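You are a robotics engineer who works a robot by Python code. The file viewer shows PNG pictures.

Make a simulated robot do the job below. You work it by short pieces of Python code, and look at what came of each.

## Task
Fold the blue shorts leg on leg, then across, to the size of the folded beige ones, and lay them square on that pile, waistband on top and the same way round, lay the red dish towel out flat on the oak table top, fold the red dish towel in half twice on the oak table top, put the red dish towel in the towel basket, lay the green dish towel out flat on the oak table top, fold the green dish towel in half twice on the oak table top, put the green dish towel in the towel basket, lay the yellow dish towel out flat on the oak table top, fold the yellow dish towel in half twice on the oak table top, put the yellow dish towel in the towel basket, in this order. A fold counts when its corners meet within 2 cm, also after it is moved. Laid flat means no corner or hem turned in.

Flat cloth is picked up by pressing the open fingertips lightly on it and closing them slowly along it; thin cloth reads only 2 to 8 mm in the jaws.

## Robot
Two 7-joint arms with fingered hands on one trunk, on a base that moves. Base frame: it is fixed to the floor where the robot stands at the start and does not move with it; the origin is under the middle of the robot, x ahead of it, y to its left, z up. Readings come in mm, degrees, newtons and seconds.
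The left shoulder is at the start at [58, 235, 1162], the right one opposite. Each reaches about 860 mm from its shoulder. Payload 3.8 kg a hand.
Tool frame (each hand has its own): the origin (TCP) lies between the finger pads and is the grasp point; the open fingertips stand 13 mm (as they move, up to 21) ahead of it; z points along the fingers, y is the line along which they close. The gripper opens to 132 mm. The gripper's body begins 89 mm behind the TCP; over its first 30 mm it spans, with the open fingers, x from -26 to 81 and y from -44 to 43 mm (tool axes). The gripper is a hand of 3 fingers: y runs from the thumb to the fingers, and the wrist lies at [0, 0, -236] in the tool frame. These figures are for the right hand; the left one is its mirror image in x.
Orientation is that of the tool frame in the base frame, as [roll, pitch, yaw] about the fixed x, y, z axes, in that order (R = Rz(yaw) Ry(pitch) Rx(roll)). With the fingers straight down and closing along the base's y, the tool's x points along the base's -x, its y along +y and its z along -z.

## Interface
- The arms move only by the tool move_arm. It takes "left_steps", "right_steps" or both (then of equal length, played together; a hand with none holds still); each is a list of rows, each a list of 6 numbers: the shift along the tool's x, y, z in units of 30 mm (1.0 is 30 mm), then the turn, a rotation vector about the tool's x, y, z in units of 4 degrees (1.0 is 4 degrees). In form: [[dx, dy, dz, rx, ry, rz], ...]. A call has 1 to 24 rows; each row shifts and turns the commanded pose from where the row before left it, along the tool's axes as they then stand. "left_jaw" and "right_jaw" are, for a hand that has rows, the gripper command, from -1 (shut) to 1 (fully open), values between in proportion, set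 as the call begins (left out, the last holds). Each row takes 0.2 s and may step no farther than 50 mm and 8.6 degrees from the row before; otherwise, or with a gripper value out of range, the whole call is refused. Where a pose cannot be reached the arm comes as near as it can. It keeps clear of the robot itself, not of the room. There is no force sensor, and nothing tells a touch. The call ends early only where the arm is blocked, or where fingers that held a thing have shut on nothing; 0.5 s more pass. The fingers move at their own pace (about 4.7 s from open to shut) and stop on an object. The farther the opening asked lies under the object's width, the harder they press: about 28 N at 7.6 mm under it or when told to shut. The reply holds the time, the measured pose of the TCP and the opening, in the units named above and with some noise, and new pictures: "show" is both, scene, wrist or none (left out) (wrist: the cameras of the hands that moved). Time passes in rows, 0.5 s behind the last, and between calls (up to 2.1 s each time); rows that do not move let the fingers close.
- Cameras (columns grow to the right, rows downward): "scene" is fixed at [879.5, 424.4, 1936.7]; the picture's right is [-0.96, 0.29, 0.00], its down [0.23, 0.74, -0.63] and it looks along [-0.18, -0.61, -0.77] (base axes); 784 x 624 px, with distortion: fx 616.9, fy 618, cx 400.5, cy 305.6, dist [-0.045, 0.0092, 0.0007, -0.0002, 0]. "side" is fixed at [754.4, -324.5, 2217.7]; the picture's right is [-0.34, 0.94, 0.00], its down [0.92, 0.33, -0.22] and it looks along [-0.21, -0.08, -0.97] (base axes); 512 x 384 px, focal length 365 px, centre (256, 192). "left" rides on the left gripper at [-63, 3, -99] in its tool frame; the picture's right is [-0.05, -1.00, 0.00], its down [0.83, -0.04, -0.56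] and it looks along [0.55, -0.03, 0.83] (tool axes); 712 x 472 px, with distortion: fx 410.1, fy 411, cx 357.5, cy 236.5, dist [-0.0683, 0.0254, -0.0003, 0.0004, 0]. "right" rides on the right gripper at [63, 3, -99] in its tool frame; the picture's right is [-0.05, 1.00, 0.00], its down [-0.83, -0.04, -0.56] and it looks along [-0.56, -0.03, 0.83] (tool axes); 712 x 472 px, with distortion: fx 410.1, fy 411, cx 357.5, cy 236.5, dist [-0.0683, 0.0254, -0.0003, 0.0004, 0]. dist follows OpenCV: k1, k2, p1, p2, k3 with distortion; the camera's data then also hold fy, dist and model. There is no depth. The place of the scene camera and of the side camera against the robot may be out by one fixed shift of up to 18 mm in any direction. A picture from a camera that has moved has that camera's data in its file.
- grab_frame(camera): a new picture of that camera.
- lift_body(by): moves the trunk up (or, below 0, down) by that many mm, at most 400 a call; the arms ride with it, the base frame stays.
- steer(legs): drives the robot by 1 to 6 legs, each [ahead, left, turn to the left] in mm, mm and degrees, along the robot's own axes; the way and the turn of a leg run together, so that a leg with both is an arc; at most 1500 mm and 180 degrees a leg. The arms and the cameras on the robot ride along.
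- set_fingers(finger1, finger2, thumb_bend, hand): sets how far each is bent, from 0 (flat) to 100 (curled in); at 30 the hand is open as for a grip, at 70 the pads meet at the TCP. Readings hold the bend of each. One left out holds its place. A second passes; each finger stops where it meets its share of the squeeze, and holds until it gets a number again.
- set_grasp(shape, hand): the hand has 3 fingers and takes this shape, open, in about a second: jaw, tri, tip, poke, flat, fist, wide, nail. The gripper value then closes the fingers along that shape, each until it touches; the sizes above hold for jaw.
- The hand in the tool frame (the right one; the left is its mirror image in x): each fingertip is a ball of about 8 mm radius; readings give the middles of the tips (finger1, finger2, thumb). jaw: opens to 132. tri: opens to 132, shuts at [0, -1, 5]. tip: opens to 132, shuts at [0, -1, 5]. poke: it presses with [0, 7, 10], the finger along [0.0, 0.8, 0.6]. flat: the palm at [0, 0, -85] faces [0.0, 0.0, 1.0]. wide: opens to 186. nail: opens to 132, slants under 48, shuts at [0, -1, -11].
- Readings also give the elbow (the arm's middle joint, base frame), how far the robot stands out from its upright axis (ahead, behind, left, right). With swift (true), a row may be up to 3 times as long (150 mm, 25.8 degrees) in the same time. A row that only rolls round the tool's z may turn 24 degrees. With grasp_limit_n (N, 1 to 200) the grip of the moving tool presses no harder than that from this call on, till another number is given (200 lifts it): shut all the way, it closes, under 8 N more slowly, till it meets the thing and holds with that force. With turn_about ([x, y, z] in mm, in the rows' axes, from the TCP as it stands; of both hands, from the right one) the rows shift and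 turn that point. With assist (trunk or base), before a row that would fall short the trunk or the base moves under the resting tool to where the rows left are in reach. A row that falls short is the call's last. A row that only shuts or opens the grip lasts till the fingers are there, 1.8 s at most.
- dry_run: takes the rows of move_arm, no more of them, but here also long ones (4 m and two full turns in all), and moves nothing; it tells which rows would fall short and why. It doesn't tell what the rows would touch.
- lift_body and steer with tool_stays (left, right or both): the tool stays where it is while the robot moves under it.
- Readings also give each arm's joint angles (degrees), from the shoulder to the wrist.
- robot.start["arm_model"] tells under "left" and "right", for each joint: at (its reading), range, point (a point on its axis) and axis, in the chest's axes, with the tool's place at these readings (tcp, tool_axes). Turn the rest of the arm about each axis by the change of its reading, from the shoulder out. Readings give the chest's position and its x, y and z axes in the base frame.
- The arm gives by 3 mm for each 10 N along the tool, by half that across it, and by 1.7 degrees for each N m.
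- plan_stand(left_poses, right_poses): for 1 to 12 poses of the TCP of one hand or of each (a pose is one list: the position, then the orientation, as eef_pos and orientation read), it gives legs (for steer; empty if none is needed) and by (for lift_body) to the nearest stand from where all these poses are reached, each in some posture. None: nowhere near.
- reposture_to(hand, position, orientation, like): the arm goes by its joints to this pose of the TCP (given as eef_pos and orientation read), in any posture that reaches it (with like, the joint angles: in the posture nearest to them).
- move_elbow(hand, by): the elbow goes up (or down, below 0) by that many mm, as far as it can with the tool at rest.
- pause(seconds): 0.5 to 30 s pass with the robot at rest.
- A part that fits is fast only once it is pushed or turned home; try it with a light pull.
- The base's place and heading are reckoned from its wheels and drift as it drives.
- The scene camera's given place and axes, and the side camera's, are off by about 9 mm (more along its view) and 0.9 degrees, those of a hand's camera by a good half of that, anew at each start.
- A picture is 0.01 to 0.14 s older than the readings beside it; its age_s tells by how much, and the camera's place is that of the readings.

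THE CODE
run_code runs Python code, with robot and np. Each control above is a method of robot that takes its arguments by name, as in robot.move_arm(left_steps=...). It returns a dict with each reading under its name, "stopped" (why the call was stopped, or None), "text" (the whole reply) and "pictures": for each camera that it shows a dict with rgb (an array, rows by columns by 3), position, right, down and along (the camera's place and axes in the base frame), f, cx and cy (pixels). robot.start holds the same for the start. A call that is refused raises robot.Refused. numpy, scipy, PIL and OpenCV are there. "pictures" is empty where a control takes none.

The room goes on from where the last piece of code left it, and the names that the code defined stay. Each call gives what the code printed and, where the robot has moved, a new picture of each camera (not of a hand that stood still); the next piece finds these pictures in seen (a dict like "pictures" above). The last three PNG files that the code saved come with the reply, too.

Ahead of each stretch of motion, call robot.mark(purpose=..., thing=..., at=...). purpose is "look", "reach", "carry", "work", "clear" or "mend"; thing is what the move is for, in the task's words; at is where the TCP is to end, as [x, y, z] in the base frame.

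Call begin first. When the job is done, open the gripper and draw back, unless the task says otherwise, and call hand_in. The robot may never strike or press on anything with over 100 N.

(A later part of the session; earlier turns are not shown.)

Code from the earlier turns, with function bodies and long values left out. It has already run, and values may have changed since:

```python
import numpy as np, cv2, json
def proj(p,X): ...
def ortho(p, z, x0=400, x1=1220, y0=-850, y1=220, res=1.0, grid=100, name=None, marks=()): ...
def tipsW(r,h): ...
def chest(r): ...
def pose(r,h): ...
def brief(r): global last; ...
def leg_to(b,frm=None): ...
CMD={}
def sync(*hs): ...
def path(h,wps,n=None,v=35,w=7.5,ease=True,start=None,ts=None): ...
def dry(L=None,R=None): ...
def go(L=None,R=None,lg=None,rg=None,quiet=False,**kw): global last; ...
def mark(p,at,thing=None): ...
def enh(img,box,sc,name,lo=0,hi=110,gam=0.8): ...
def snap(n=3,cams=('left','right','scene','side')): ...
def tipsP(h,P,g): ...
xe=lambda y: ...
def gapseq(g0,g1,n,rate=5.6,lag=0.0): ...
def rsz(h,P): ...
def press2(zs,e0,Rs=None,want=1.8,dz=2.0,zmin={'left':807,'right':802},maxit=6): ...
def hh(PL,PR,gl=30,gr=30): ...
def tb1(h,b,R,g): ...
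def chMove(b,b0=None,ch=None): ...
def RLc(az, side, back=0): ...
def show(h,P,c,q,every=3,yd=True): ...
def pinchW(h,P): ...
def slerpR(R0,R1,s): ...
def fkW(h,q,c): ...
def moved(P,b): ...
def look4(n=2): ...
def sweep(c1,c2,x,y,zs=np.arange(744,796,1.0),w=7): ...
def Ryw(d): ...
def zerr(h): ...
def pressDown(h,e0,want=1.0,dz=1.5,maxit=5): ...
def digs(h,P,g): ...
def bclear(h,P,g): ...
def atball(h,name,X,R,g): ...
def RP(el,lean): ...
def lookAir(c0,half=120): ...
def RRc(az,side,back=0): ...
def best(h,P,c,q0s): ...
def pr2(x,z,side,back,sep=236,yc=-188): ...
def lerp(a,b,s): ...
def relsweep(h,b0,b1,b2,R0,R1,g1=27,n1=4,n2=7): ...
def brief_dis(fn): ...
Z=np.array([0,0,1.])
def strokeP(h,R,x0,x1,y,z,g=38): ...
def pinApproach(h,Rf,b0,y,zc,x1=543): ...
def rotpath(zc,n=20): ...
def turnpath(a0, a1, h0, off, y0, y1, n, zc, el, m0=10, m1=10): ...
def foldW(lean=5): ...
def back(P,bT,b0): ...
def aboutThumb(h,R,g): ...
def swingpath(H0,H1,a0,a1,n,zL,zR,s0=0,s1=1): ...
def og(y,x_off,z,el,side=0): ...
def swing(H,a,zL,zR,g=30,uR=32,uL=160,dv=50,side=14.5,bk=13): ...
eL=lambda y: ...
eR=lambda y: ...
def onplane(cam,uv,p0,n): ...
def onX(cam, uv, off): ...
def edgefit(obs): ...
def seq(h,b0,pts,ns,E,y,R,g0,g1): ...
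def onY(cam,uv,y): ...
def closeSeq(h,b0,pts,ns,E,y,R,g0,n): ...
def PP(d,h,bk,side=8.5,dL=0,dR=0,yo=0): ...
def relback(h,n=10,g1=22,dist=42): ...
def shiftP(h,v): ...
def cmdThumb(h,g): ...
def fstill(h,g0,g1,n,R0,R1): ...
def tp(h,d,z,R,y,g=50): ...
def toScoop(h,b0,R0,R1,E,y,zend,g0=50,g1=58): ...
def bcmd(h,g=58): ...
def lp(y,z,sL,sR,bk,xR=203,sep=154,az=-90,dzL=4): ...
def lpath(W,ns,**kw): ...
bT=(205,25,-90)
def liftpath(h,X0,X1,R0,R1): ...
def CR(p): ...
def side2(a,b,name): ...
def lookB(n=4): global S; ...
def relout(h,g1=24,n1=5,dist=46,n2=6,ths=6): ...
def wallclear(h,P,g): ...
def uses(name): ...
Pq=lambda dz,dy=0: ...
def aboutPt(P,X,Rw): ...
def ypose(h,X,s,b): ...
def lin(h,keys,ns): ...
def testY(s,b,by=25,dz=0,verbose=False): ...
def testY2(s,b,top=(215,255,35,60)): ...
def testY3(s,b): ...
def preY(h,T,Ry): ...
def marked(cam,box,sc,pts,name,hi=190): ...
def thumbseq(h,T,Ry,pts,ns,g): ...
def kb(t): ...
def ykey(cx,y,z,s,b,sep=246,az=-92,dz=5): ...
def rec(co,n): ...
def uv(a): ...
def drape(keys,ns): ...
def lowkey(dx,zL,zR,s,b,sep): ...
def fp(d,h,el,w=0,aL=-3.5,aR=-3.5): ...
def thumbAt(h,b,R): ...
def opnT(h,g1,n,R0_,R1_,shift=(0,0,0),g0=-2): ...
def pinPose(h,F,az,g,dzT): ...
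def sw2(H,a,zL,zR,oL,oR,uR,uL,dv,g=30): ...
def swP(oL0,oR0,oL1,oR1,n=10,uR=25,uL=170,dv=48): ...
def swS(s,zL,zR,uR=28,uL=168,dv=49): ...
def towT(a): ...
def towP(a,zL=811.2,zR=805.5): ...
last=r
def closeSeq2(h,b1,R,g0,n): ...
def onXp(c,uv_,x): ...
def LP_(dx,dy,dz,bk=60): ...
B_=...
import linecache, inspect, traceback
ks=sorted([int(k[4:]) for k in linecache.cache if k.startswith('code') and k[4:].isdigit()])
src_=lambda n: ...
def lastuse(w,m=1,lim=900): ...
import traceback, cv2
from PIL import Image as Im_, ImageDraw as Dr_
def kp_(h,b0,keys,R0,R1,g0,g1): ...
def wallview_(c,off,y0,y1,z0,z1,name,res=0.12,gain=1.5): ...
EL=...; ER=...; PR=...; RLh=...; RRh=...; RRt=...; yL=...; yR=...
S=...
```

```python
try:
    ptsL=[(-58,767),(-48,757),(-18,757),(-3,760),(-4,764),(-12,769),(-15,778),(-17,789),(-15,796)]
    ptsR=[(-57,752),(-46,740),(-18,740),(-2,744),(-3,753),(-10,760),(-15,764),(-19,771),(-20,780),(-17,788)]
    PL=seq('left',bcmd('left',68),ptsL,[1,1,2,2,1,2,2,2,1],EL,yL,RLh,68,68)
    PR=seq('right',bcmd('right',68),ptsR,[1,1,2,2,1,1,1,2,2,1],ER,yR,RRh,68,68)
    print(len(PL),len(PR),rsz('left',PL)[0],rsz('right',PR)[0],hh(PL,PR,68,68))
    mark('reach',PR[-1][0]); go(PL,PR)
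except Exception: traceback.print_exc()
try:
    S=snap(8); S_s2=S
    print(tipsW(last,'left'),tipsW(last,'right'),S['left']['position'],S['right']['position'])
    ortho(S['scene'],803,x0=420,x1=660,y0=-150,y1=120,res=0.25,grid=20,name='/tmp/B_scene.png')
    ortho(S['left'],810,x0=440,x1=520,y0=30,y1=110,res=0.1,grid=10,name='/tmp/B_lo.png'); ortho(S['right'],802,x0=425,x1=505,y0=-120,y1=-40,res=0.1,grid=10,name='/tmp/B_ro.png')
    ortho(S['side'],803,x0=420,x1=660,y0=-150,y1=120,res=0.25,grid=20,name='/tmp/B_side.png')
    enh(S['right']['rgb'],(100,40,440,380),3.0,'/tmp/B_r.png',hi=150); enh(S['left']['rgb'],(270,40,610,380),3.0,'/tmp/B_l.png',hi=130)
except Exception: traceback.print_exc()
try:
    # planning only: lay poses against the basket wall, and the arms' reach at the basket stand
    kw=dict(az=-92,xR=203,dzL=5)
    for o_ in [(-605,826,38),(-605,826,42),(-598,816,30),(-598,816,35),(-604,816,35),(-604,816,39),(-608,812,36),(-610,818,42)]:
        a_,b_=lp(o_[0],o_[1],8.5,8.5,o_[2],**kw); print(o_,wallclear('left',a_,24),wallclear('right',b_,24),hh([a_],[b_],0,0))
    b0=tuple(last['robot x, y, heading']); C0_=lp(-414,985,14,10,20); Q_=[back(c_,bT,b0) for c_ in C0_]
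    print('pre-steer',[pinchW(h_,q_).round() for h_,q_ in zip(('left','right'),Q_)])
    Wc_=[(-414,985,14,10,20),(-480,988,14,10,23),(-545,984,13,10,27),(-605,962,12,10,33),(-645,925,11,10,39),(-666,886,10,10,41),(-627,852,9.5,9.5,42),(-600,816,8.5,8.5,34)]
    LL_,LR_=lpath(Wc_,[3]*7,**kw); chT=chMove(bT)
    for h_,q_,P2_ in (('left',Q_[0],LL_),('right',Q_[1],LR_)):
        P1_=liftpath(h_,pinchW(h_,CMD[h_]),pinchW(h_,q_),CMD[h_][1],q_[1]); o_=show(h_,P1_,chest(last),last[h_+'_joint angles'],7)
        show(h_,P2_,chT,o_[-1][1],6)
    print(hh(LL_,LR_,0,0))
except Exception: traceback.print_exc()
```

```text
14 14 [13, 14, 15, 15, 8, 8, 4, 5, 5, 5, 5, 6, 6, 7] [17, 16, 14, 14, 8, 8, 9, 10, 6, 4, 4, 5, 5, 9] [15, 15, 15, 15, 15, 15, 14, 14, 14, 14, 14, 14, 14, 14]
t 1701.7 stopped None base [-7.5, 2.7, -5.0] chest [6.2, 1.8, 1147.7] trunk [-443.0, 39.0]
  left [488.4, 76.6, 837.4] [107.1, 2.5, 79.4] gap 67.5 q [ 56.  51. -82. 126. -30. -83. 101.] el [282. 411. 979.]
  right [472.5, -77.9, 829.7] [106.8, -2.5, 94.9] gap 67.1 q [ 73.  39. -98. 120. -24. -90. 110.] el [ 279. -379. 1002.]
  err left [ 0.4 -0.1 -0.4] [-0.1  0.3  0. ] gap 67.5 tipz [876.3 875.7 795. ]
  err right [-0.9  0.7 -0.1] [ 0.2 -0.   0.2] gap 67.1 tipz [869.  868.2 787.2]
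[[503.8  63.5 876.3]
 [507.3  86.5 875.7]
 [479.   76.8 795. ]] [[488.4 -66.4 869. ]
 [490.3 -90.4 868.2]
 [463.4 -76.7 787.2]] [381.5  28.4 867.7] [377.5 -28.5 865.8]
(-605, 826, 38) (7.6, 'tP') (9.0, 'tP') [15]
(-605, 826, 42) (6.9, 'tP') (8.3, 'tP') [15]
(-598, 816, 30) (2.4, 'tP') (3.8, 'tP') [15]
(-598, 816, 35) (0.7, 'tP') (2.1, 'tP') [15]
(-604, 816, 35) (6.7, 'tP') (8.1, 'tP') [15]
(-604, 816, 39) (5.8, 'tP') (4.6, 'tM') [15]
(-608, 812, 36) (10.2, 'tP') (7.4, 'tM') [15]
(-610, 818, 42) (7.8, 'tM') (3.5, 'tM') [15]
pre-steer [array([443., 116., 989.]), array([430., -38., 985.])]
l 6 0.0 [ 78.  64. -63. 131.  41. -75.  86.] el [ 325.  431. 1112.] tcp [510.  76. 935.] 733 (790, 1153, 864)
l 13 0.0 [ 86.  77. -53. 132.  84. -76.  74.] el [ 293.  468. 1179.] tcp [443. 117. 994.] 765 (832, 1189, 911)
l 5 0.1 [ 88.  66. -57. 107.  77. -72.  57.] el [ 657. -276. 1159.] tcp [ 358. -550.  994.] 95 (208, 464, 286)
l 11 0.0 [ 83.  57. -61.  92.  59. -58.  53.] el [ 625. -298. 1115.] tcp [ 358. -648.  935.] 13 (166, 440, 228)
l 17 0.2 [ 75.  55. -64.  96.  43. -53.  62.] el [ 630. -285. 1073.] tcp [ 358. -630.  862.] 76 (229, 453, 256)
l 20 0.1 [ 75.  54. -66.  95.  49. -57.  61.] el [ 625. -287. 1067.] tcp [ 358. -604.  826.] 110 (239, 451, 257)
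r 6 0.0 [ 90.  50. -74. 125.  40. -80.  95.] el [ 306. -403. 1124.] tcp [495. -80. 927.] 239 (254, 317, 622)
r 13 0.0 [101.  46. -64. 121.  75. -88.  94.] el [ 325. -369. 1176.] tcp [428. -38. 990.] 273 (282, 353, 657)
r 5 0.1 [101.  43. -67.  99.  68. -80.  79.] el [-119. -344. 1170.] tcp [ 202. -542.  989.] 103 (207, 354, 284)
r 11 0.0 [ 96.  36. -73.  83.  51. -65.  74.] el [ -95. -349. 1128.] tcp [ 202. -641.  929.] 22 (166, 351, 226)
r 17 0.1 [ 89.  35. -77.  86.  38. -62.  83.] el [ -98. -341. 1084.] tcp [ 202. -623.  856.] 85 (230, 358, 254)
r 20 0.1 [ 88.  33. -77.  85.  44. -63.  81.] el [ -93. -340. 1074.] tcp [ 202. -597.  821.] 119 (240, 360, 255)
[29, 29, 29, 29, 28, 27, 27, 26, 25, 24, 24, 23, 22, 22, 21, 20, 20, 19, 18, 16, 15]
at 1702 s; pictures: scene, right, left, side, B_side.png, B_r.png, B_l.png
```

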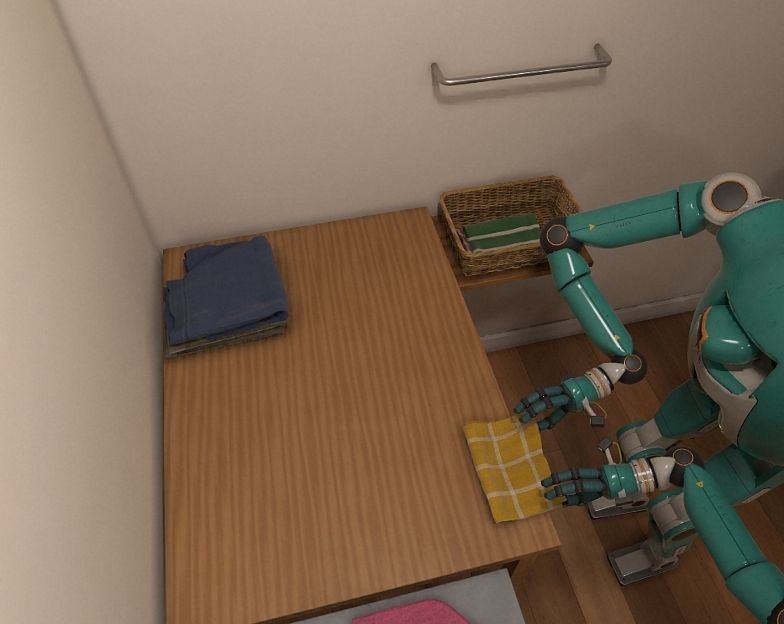

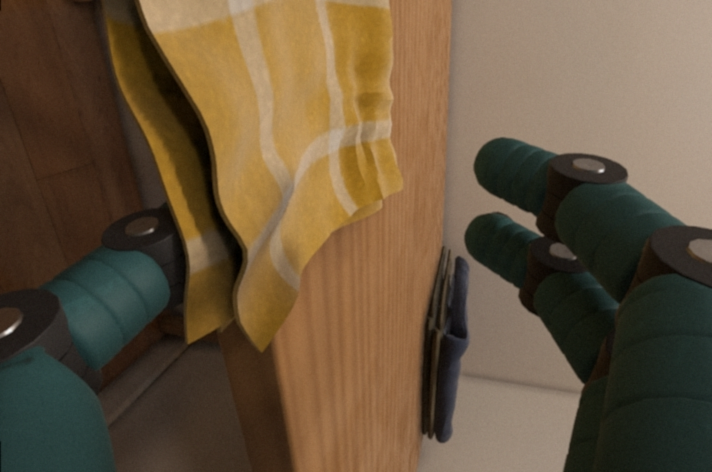

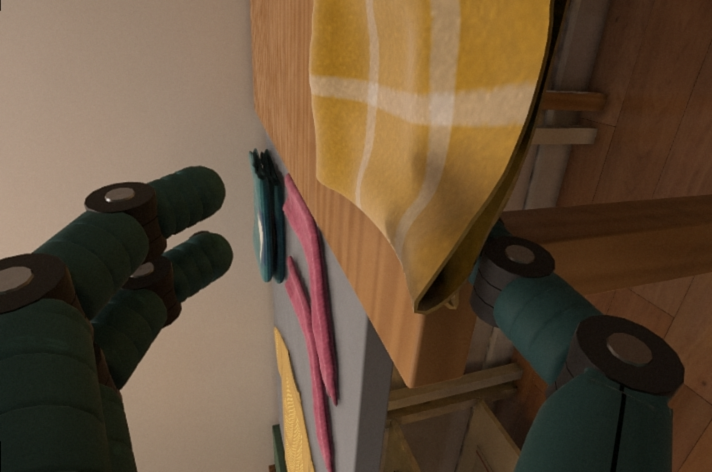

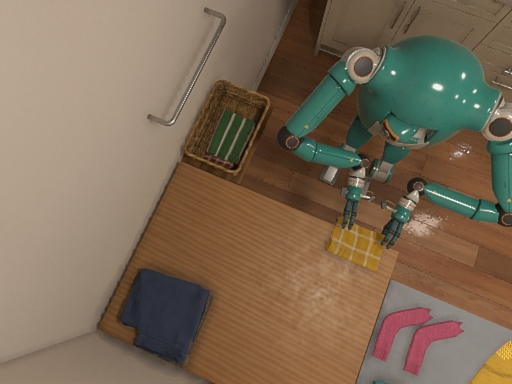

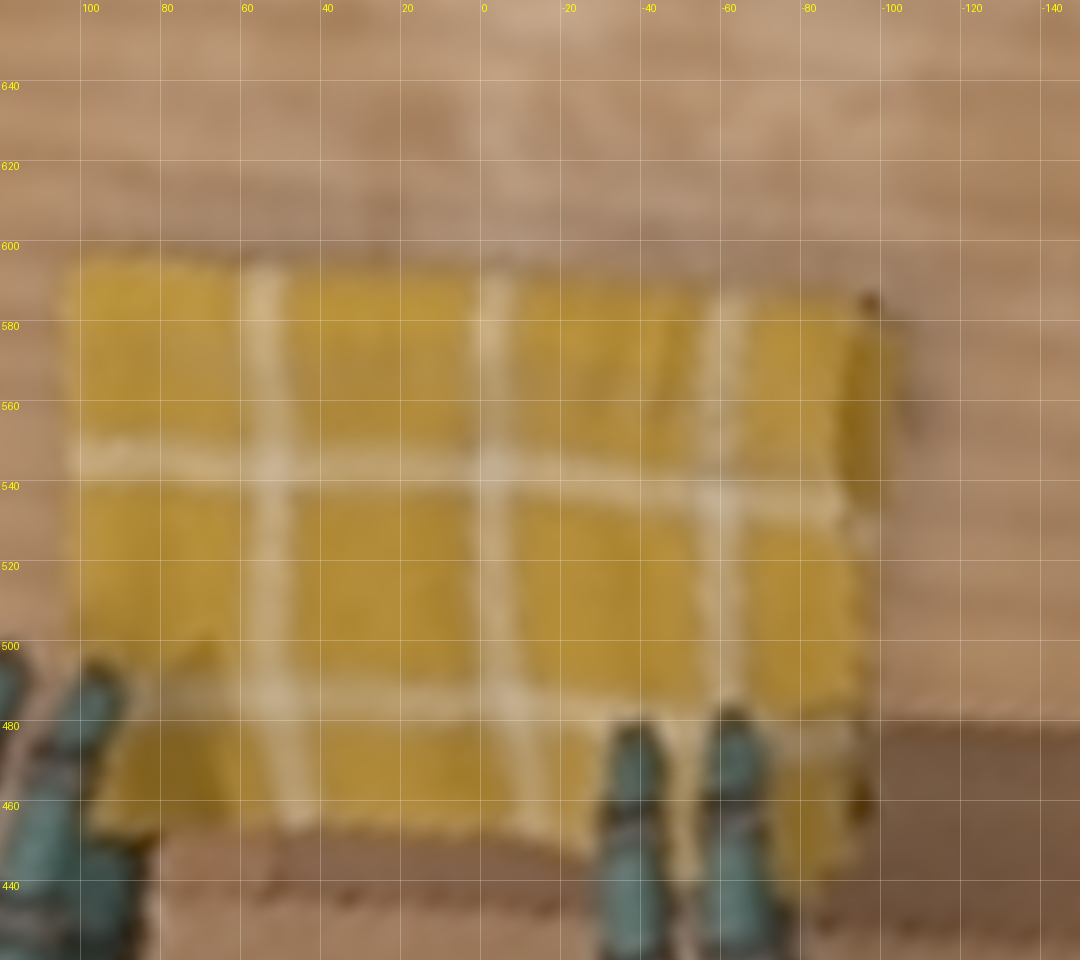

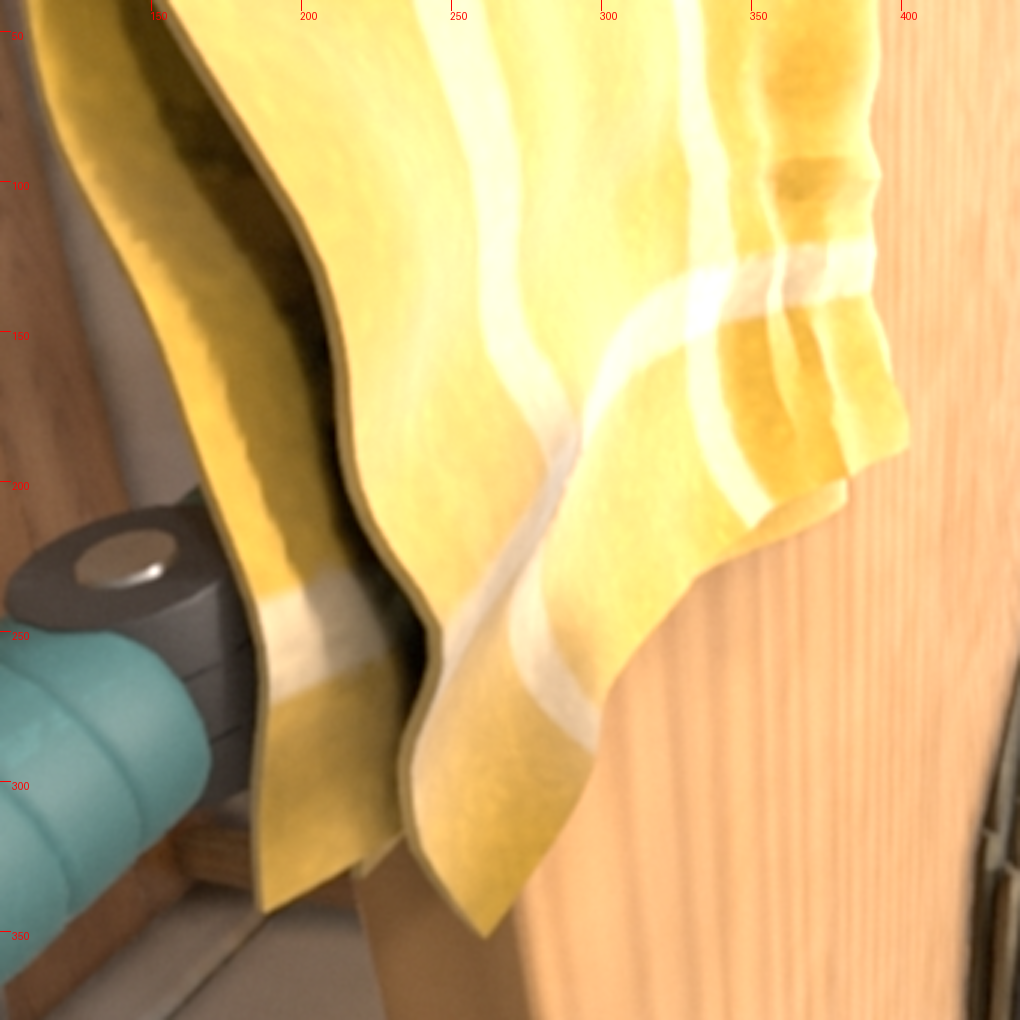

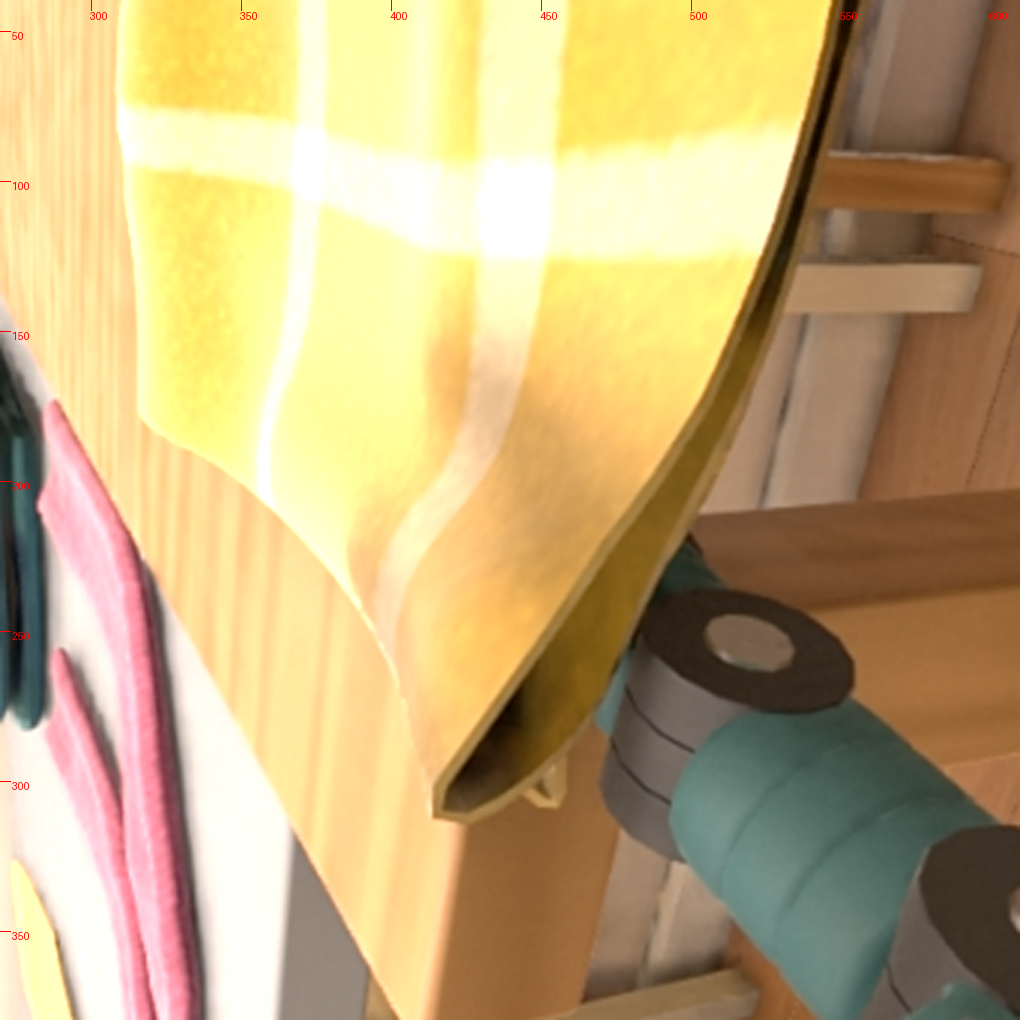

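View /tmp/B_ro.png

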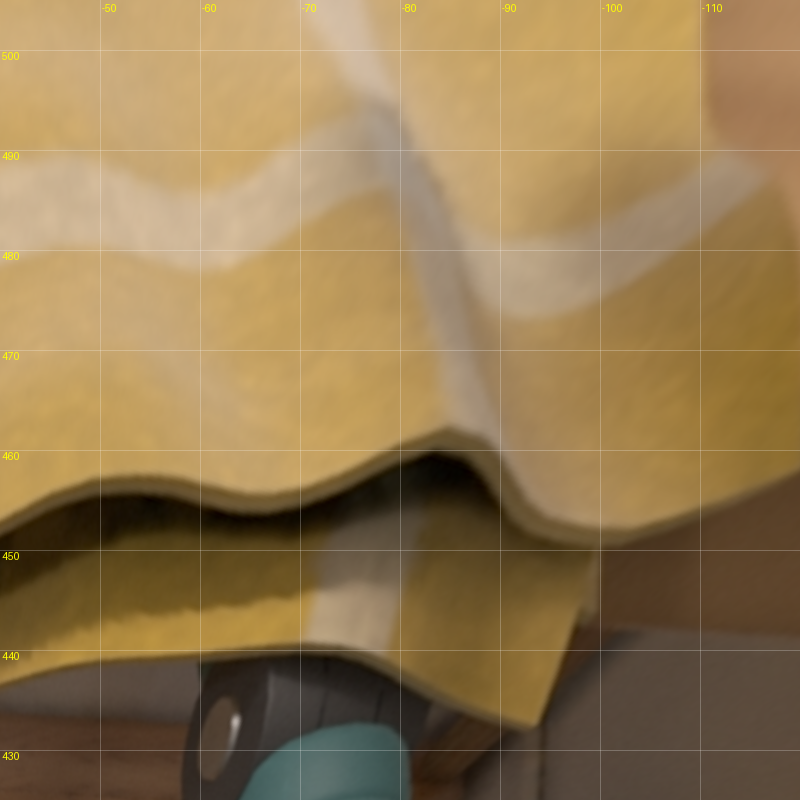

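View /tmp/B_lo.png

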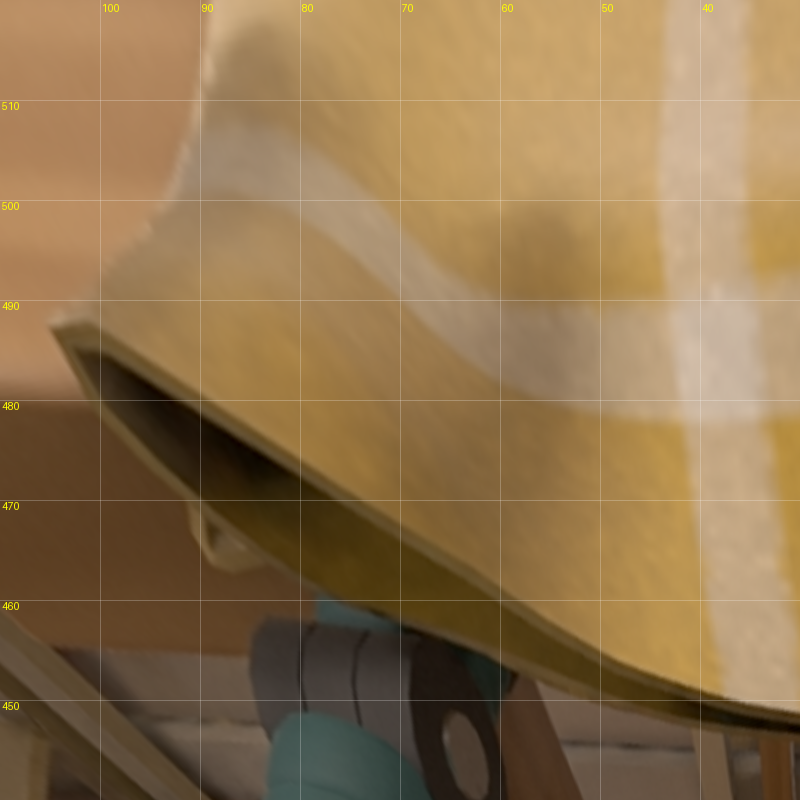

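```python
def bright_(c,k=1.9):
    c=dict(c); c['rgb']=np.clip(np.array(c['rgb'],float)*k,0,255).astype(np.uint8); return c
def grip_():
    return [round(float(np.array(last[h+'_fingertips'])[:2,1].mean()-last[h+'_fingertips'][2][1]),1) for h in('left','right')]
ok_=False
try:
    RL2=RLc(-3,8,62); RR2=RRc(-3,8,62)
    PL=kp_('left',bcmd('left',68),[([EL-14,yL,803],0.45,4),([EL-7,yL,810],1,5),([EL-7,yL,810],1,7)],RLh,RL2,67.5,-1)
    PR=kp_('right',bcmd('right',68),[([ER-14.5,yR,796],0.45,4),([ER-7,yR,802.5],1,5),([ER-7,yR,802.5],1,7)],RRh,RR2,67.5,-1)
    print(rsz('left',PL)[0],min(hh(PL,PR,30,30)))
    mark('reach',PR[-1][0])
    try: r_=go(PL,PR,lg=-8,rg=-8,grasp_limit_n=14)
    except robot.Refused as e_:
        print('refused',e_); r_=go(PL,PR,lg=-8,rg=-8)
    g_=grip_(); print('grip',g_,last['left_fingertips'],last['right_fingertips'])
    S=snap(5); S_c=S
    enh(S['right']['rgb'],(160,20,520,380),2.8,'/tmp/C1_r.png',hi=150); enh(S['left']['rgb'],(190,20,550,380),2.8,'/tmp/C1_l.png',hi=130)
    ok_=(not r_['stopped']) and all(12<=x_<=26 for x_ in g_)
    if ok_:
        b0=tuple(last['robot x, y, heading']); Q_=[back(c_,bT,b0) for c_ in lp(-414,985,14,10,20)]
        PL=liftpath('left',pinchW('left',CMD['left']),pinchW('left',Q_[0]),CMD['left'][1],Q_[0][1]); PR=liftpath('right',pinchW('right',CMD['right']),pinchW('right',Q_[1]),CMD['right'][1],Q_[1][1])
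        print([round(float(np.linalg.norm(pinchW('left',a_)-pinchW('right',b_))),1) for a_,b_ in zip(PL,PR)],min(hh(PL,PR,0,0)))
        ok_=dry(PL,PR)
    if ok_:
        mark('carry',PR[-1][0]); r_=go(PL,PR); g_=grip_(); print('grip',g_)
        S=snap(5); S_l=S
        enh(S['right']['rgb'],(160,0,520,380),2.6,'/tmp/C2_r.png',hi=150); enh(S['left']['rgb'],(190,0,550,380),2.6,'/tmp/C2_l.png',hi=130); enh(S['scene']['rgb'],(490,360,660,540),5.5,'/tmp/C2_s.png',hi=170)
        ok_=(not r_['stopped']) and all(x_>=9 for x_ in g_)
    if ok_:
        mark('carry',[203,-414,990]); r_=robot.steer(legs=[leg_to(bT)]); last=r_; sync(); brief(r_)
        print(pinchW('left',CMD['left']),pinchW('right',CMD['right']),grip_())
        S=snap(6); S_st=S
        for z_,nm_ in ((845,'rim'),(768,'pile')):
            for k_ in ('left','right'): ortho(bright_(S[k_],1.7),z_,60,480,-770,-450,res=0.5,grid=50,name='/tmp/C3_%s_%s.png'%(nm_,k_))
        ok_=(not r_['stopped']) and abs(last['robot x, y, heading'][2]+90)<7
    if ok_:
        kw=dict(az=-92,xR=203,dzL=5)
        A_=[lp(*w_,**kw) for w_ in [(-480,988,14,10,23),(-550,985,13,10,28),(-615,975,12,10,34)]]
        PL=path('left',[a_[0] for a_ in A_],n=13); PR=path('right',[a_[1] for a_ in A_],n=13)
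        print(rsz('left',PL)[0],[round(float(np.linalg.norm(pinchW('left',a_)-pinchW('right',b_))),1) for a_,b_ in zip(PL,PR)])
        if dry(PL,PR):
            mark('carry',PR[-1][0]); go(PL,PR); print(grip_())
except Exception: traceback.print_exc()
try:
    S=snap(8); S_pre=S
    print(S['left']['position'],S['right']['position'],pinchW('left',pose(last,'left')),pinchW('right',pose(last,'right')))
    for z_,nm_ in ((845,'rim'),(768,'pile')):
        for k_ in ('left','right'): ortho(bright_(S[k_],1.7),z_,60,480,-770,-450,res=0.5,grid=50,name='/tmp/C4_%s_%s.png'%(nm_,k_))
    enh(S['side']['rgb'],(180,80,280,180),9,'/tmp/C4_side.png',hi=170)
    enh(S['scene']['rgb'],(440,100,620,290),5,'/tmp/C4_s.png',hi=170)
    enh(S['right']['rgb'],(0,0,712,472),1.5,'/tmp/C4_r.png',hi=130); enh(S['left']['rgb'],(0,0,712,472),1.5,'/tmp/C4_l.png',hi=110)
except Exception: traceback.print_exc()
```

```text
[1, 1, 1, 1, 2, 2, 1, 1, 1, 3, 3, 3, 1, 0, 0, 0] 14
t 1705.1 stopped None base [-7.5, 2.7, -5.0] chest [6.1, 1.7, 1147.5] trunk [-443.0, 39.0]
  left [487.9, 77.4, 818.9] [117.7, 4.0, 79.9] gap 0.0 q [ 58.  52. -78. 128. -15. -80.  98.] el [287. 415. 989.]
  right [474.3, -78.1, 811.4] [117.7, -4.1, 94.2] gap 0.0 q [ 74.  41. -94. 121. -10. -85. 109.] el [ 283. -385. 1015.]
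  err left [ 0.2  0.2 -0.1] [-0.3 -0.  -0. ] gap 0.0 tipz [823.9 821.4 809.5]
  err right [-0.8  0.  -0.1] [ 0.4 -0.   0.1] gap 0.0 tipz [815.3 814.2 799.9]
grip [15.7, 17.6] [[-11.9, 8.8, 7.8], [12.4, 7.3, 6.6], [0.3, -7.6, 5.7]] [[12.4, 6.9, 6.6], [-12.6, 7.9, 7.1], [-0.4, -10.2, 5.3]]
[154.4, 154.4, 154.4, 154.4, 154.4, 154.4, 154.4, 154.4, 154.3, 154.2, 154.1, 154.1, 154.1, 154.1] 14
every row is in reach
t 1708.3 stopped None base [-7.5, 2.7, -5.0] chest [6.1, 1.9, 1147.6] trunk [-443.0, 39.0]
  left [443.1, 117.0, 993.9] [159.7, 13.3, 80.3] gap 0.0 q [ 85.  76. -52. 131.  84. -77.  74.] el [ 294.  468. 1176.]
  right [426.9, -38.7, 991.2] [159.8, -9.4, 88.7] gap 0.0 q [102.  46. -65. 121.  76. -87.  94.] el [ 324. -370. 1181.]
  err left [ 0.2 -0.1 -0.2] [-0.1  0.3  0.1] gap 0.0 tipz [992.5 987.5 986.9]
  err right [-0.7 -0.3  0.8] [0.  0.1 0.3] gap 0.0 tipz [989.5 987.  982.3]
grip [15.1, 17.3]
t 1713.4 stopped None base [203.0, 22.6, -92.3] chest [203.2, 8.0, 1147.6] trunk [-443.0, 39.0]
  left [340.2, -422.8, 994.0] [159.7, 13.2, -6.8] gap 0.0 q [ 85.  76. -52. 131.  84. -77.  74.] el [ 683. -256. 1176.]
  right [183.5, -414.3, 990.5] [159.8, -9.4, 1.6] gap 0.0 q [102.  46. -65. 121.  76. -87.  94.] el [-153. -328. 1181.]
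[ 339.  -423.   988.9] [ 184.4 -416.3  985.1] [14.8, 17.3]
[9, 17, 17, 16, 16, 17, 17, 17, 17, 17, 17, 17, 8] [154.7, 154.5, 154.4, 154.2, 154.1, 154.1, 154.1, 154.1, 154.1, 154.1, 154.1, 154.1, 154.1]
every row is in reach
t 1716.7 stopped None base [203.1, 22.5, -92.3] chest [203.3, 7.2, 1146.6] trunk [-443.0, 39.0]
  left [357.7, -619.5, 984.8] [145.6, 9.9, -8.9] gap 0.0 q [ 86.  64. -57.  99.  69. -67.  53.] el [ 639. -301. 1144.]
  right [202.0, -611.1, 979.8] [145.7, -8.2, 3.6] gap 0.0 q [102.  36. -70.  86.  61. -72.  72.] el [-100. -345. 1161.]
  err left [-0.3 -0.6 -0.1] [ 0.2 -0.1 -0.2] gap 0.0 tipz [985.6 981.4 976.8]
  err right [-0.1  0.7  0.1] [ 0.1  0.1 -0. ] gap 0.0 tipz [979.9 978.1 969.4]
[14.8, 18.0]
[ 313.4 -553.5 1076.6] [ 245.2 -559.3 1070.2] [ 356.6 -620.9  979.9] [ 202.9 -614.3  975.1]
at 1717 s; pictures: scene, right, left, side, C4_s.png, C4_r.png, C4_l.png
```

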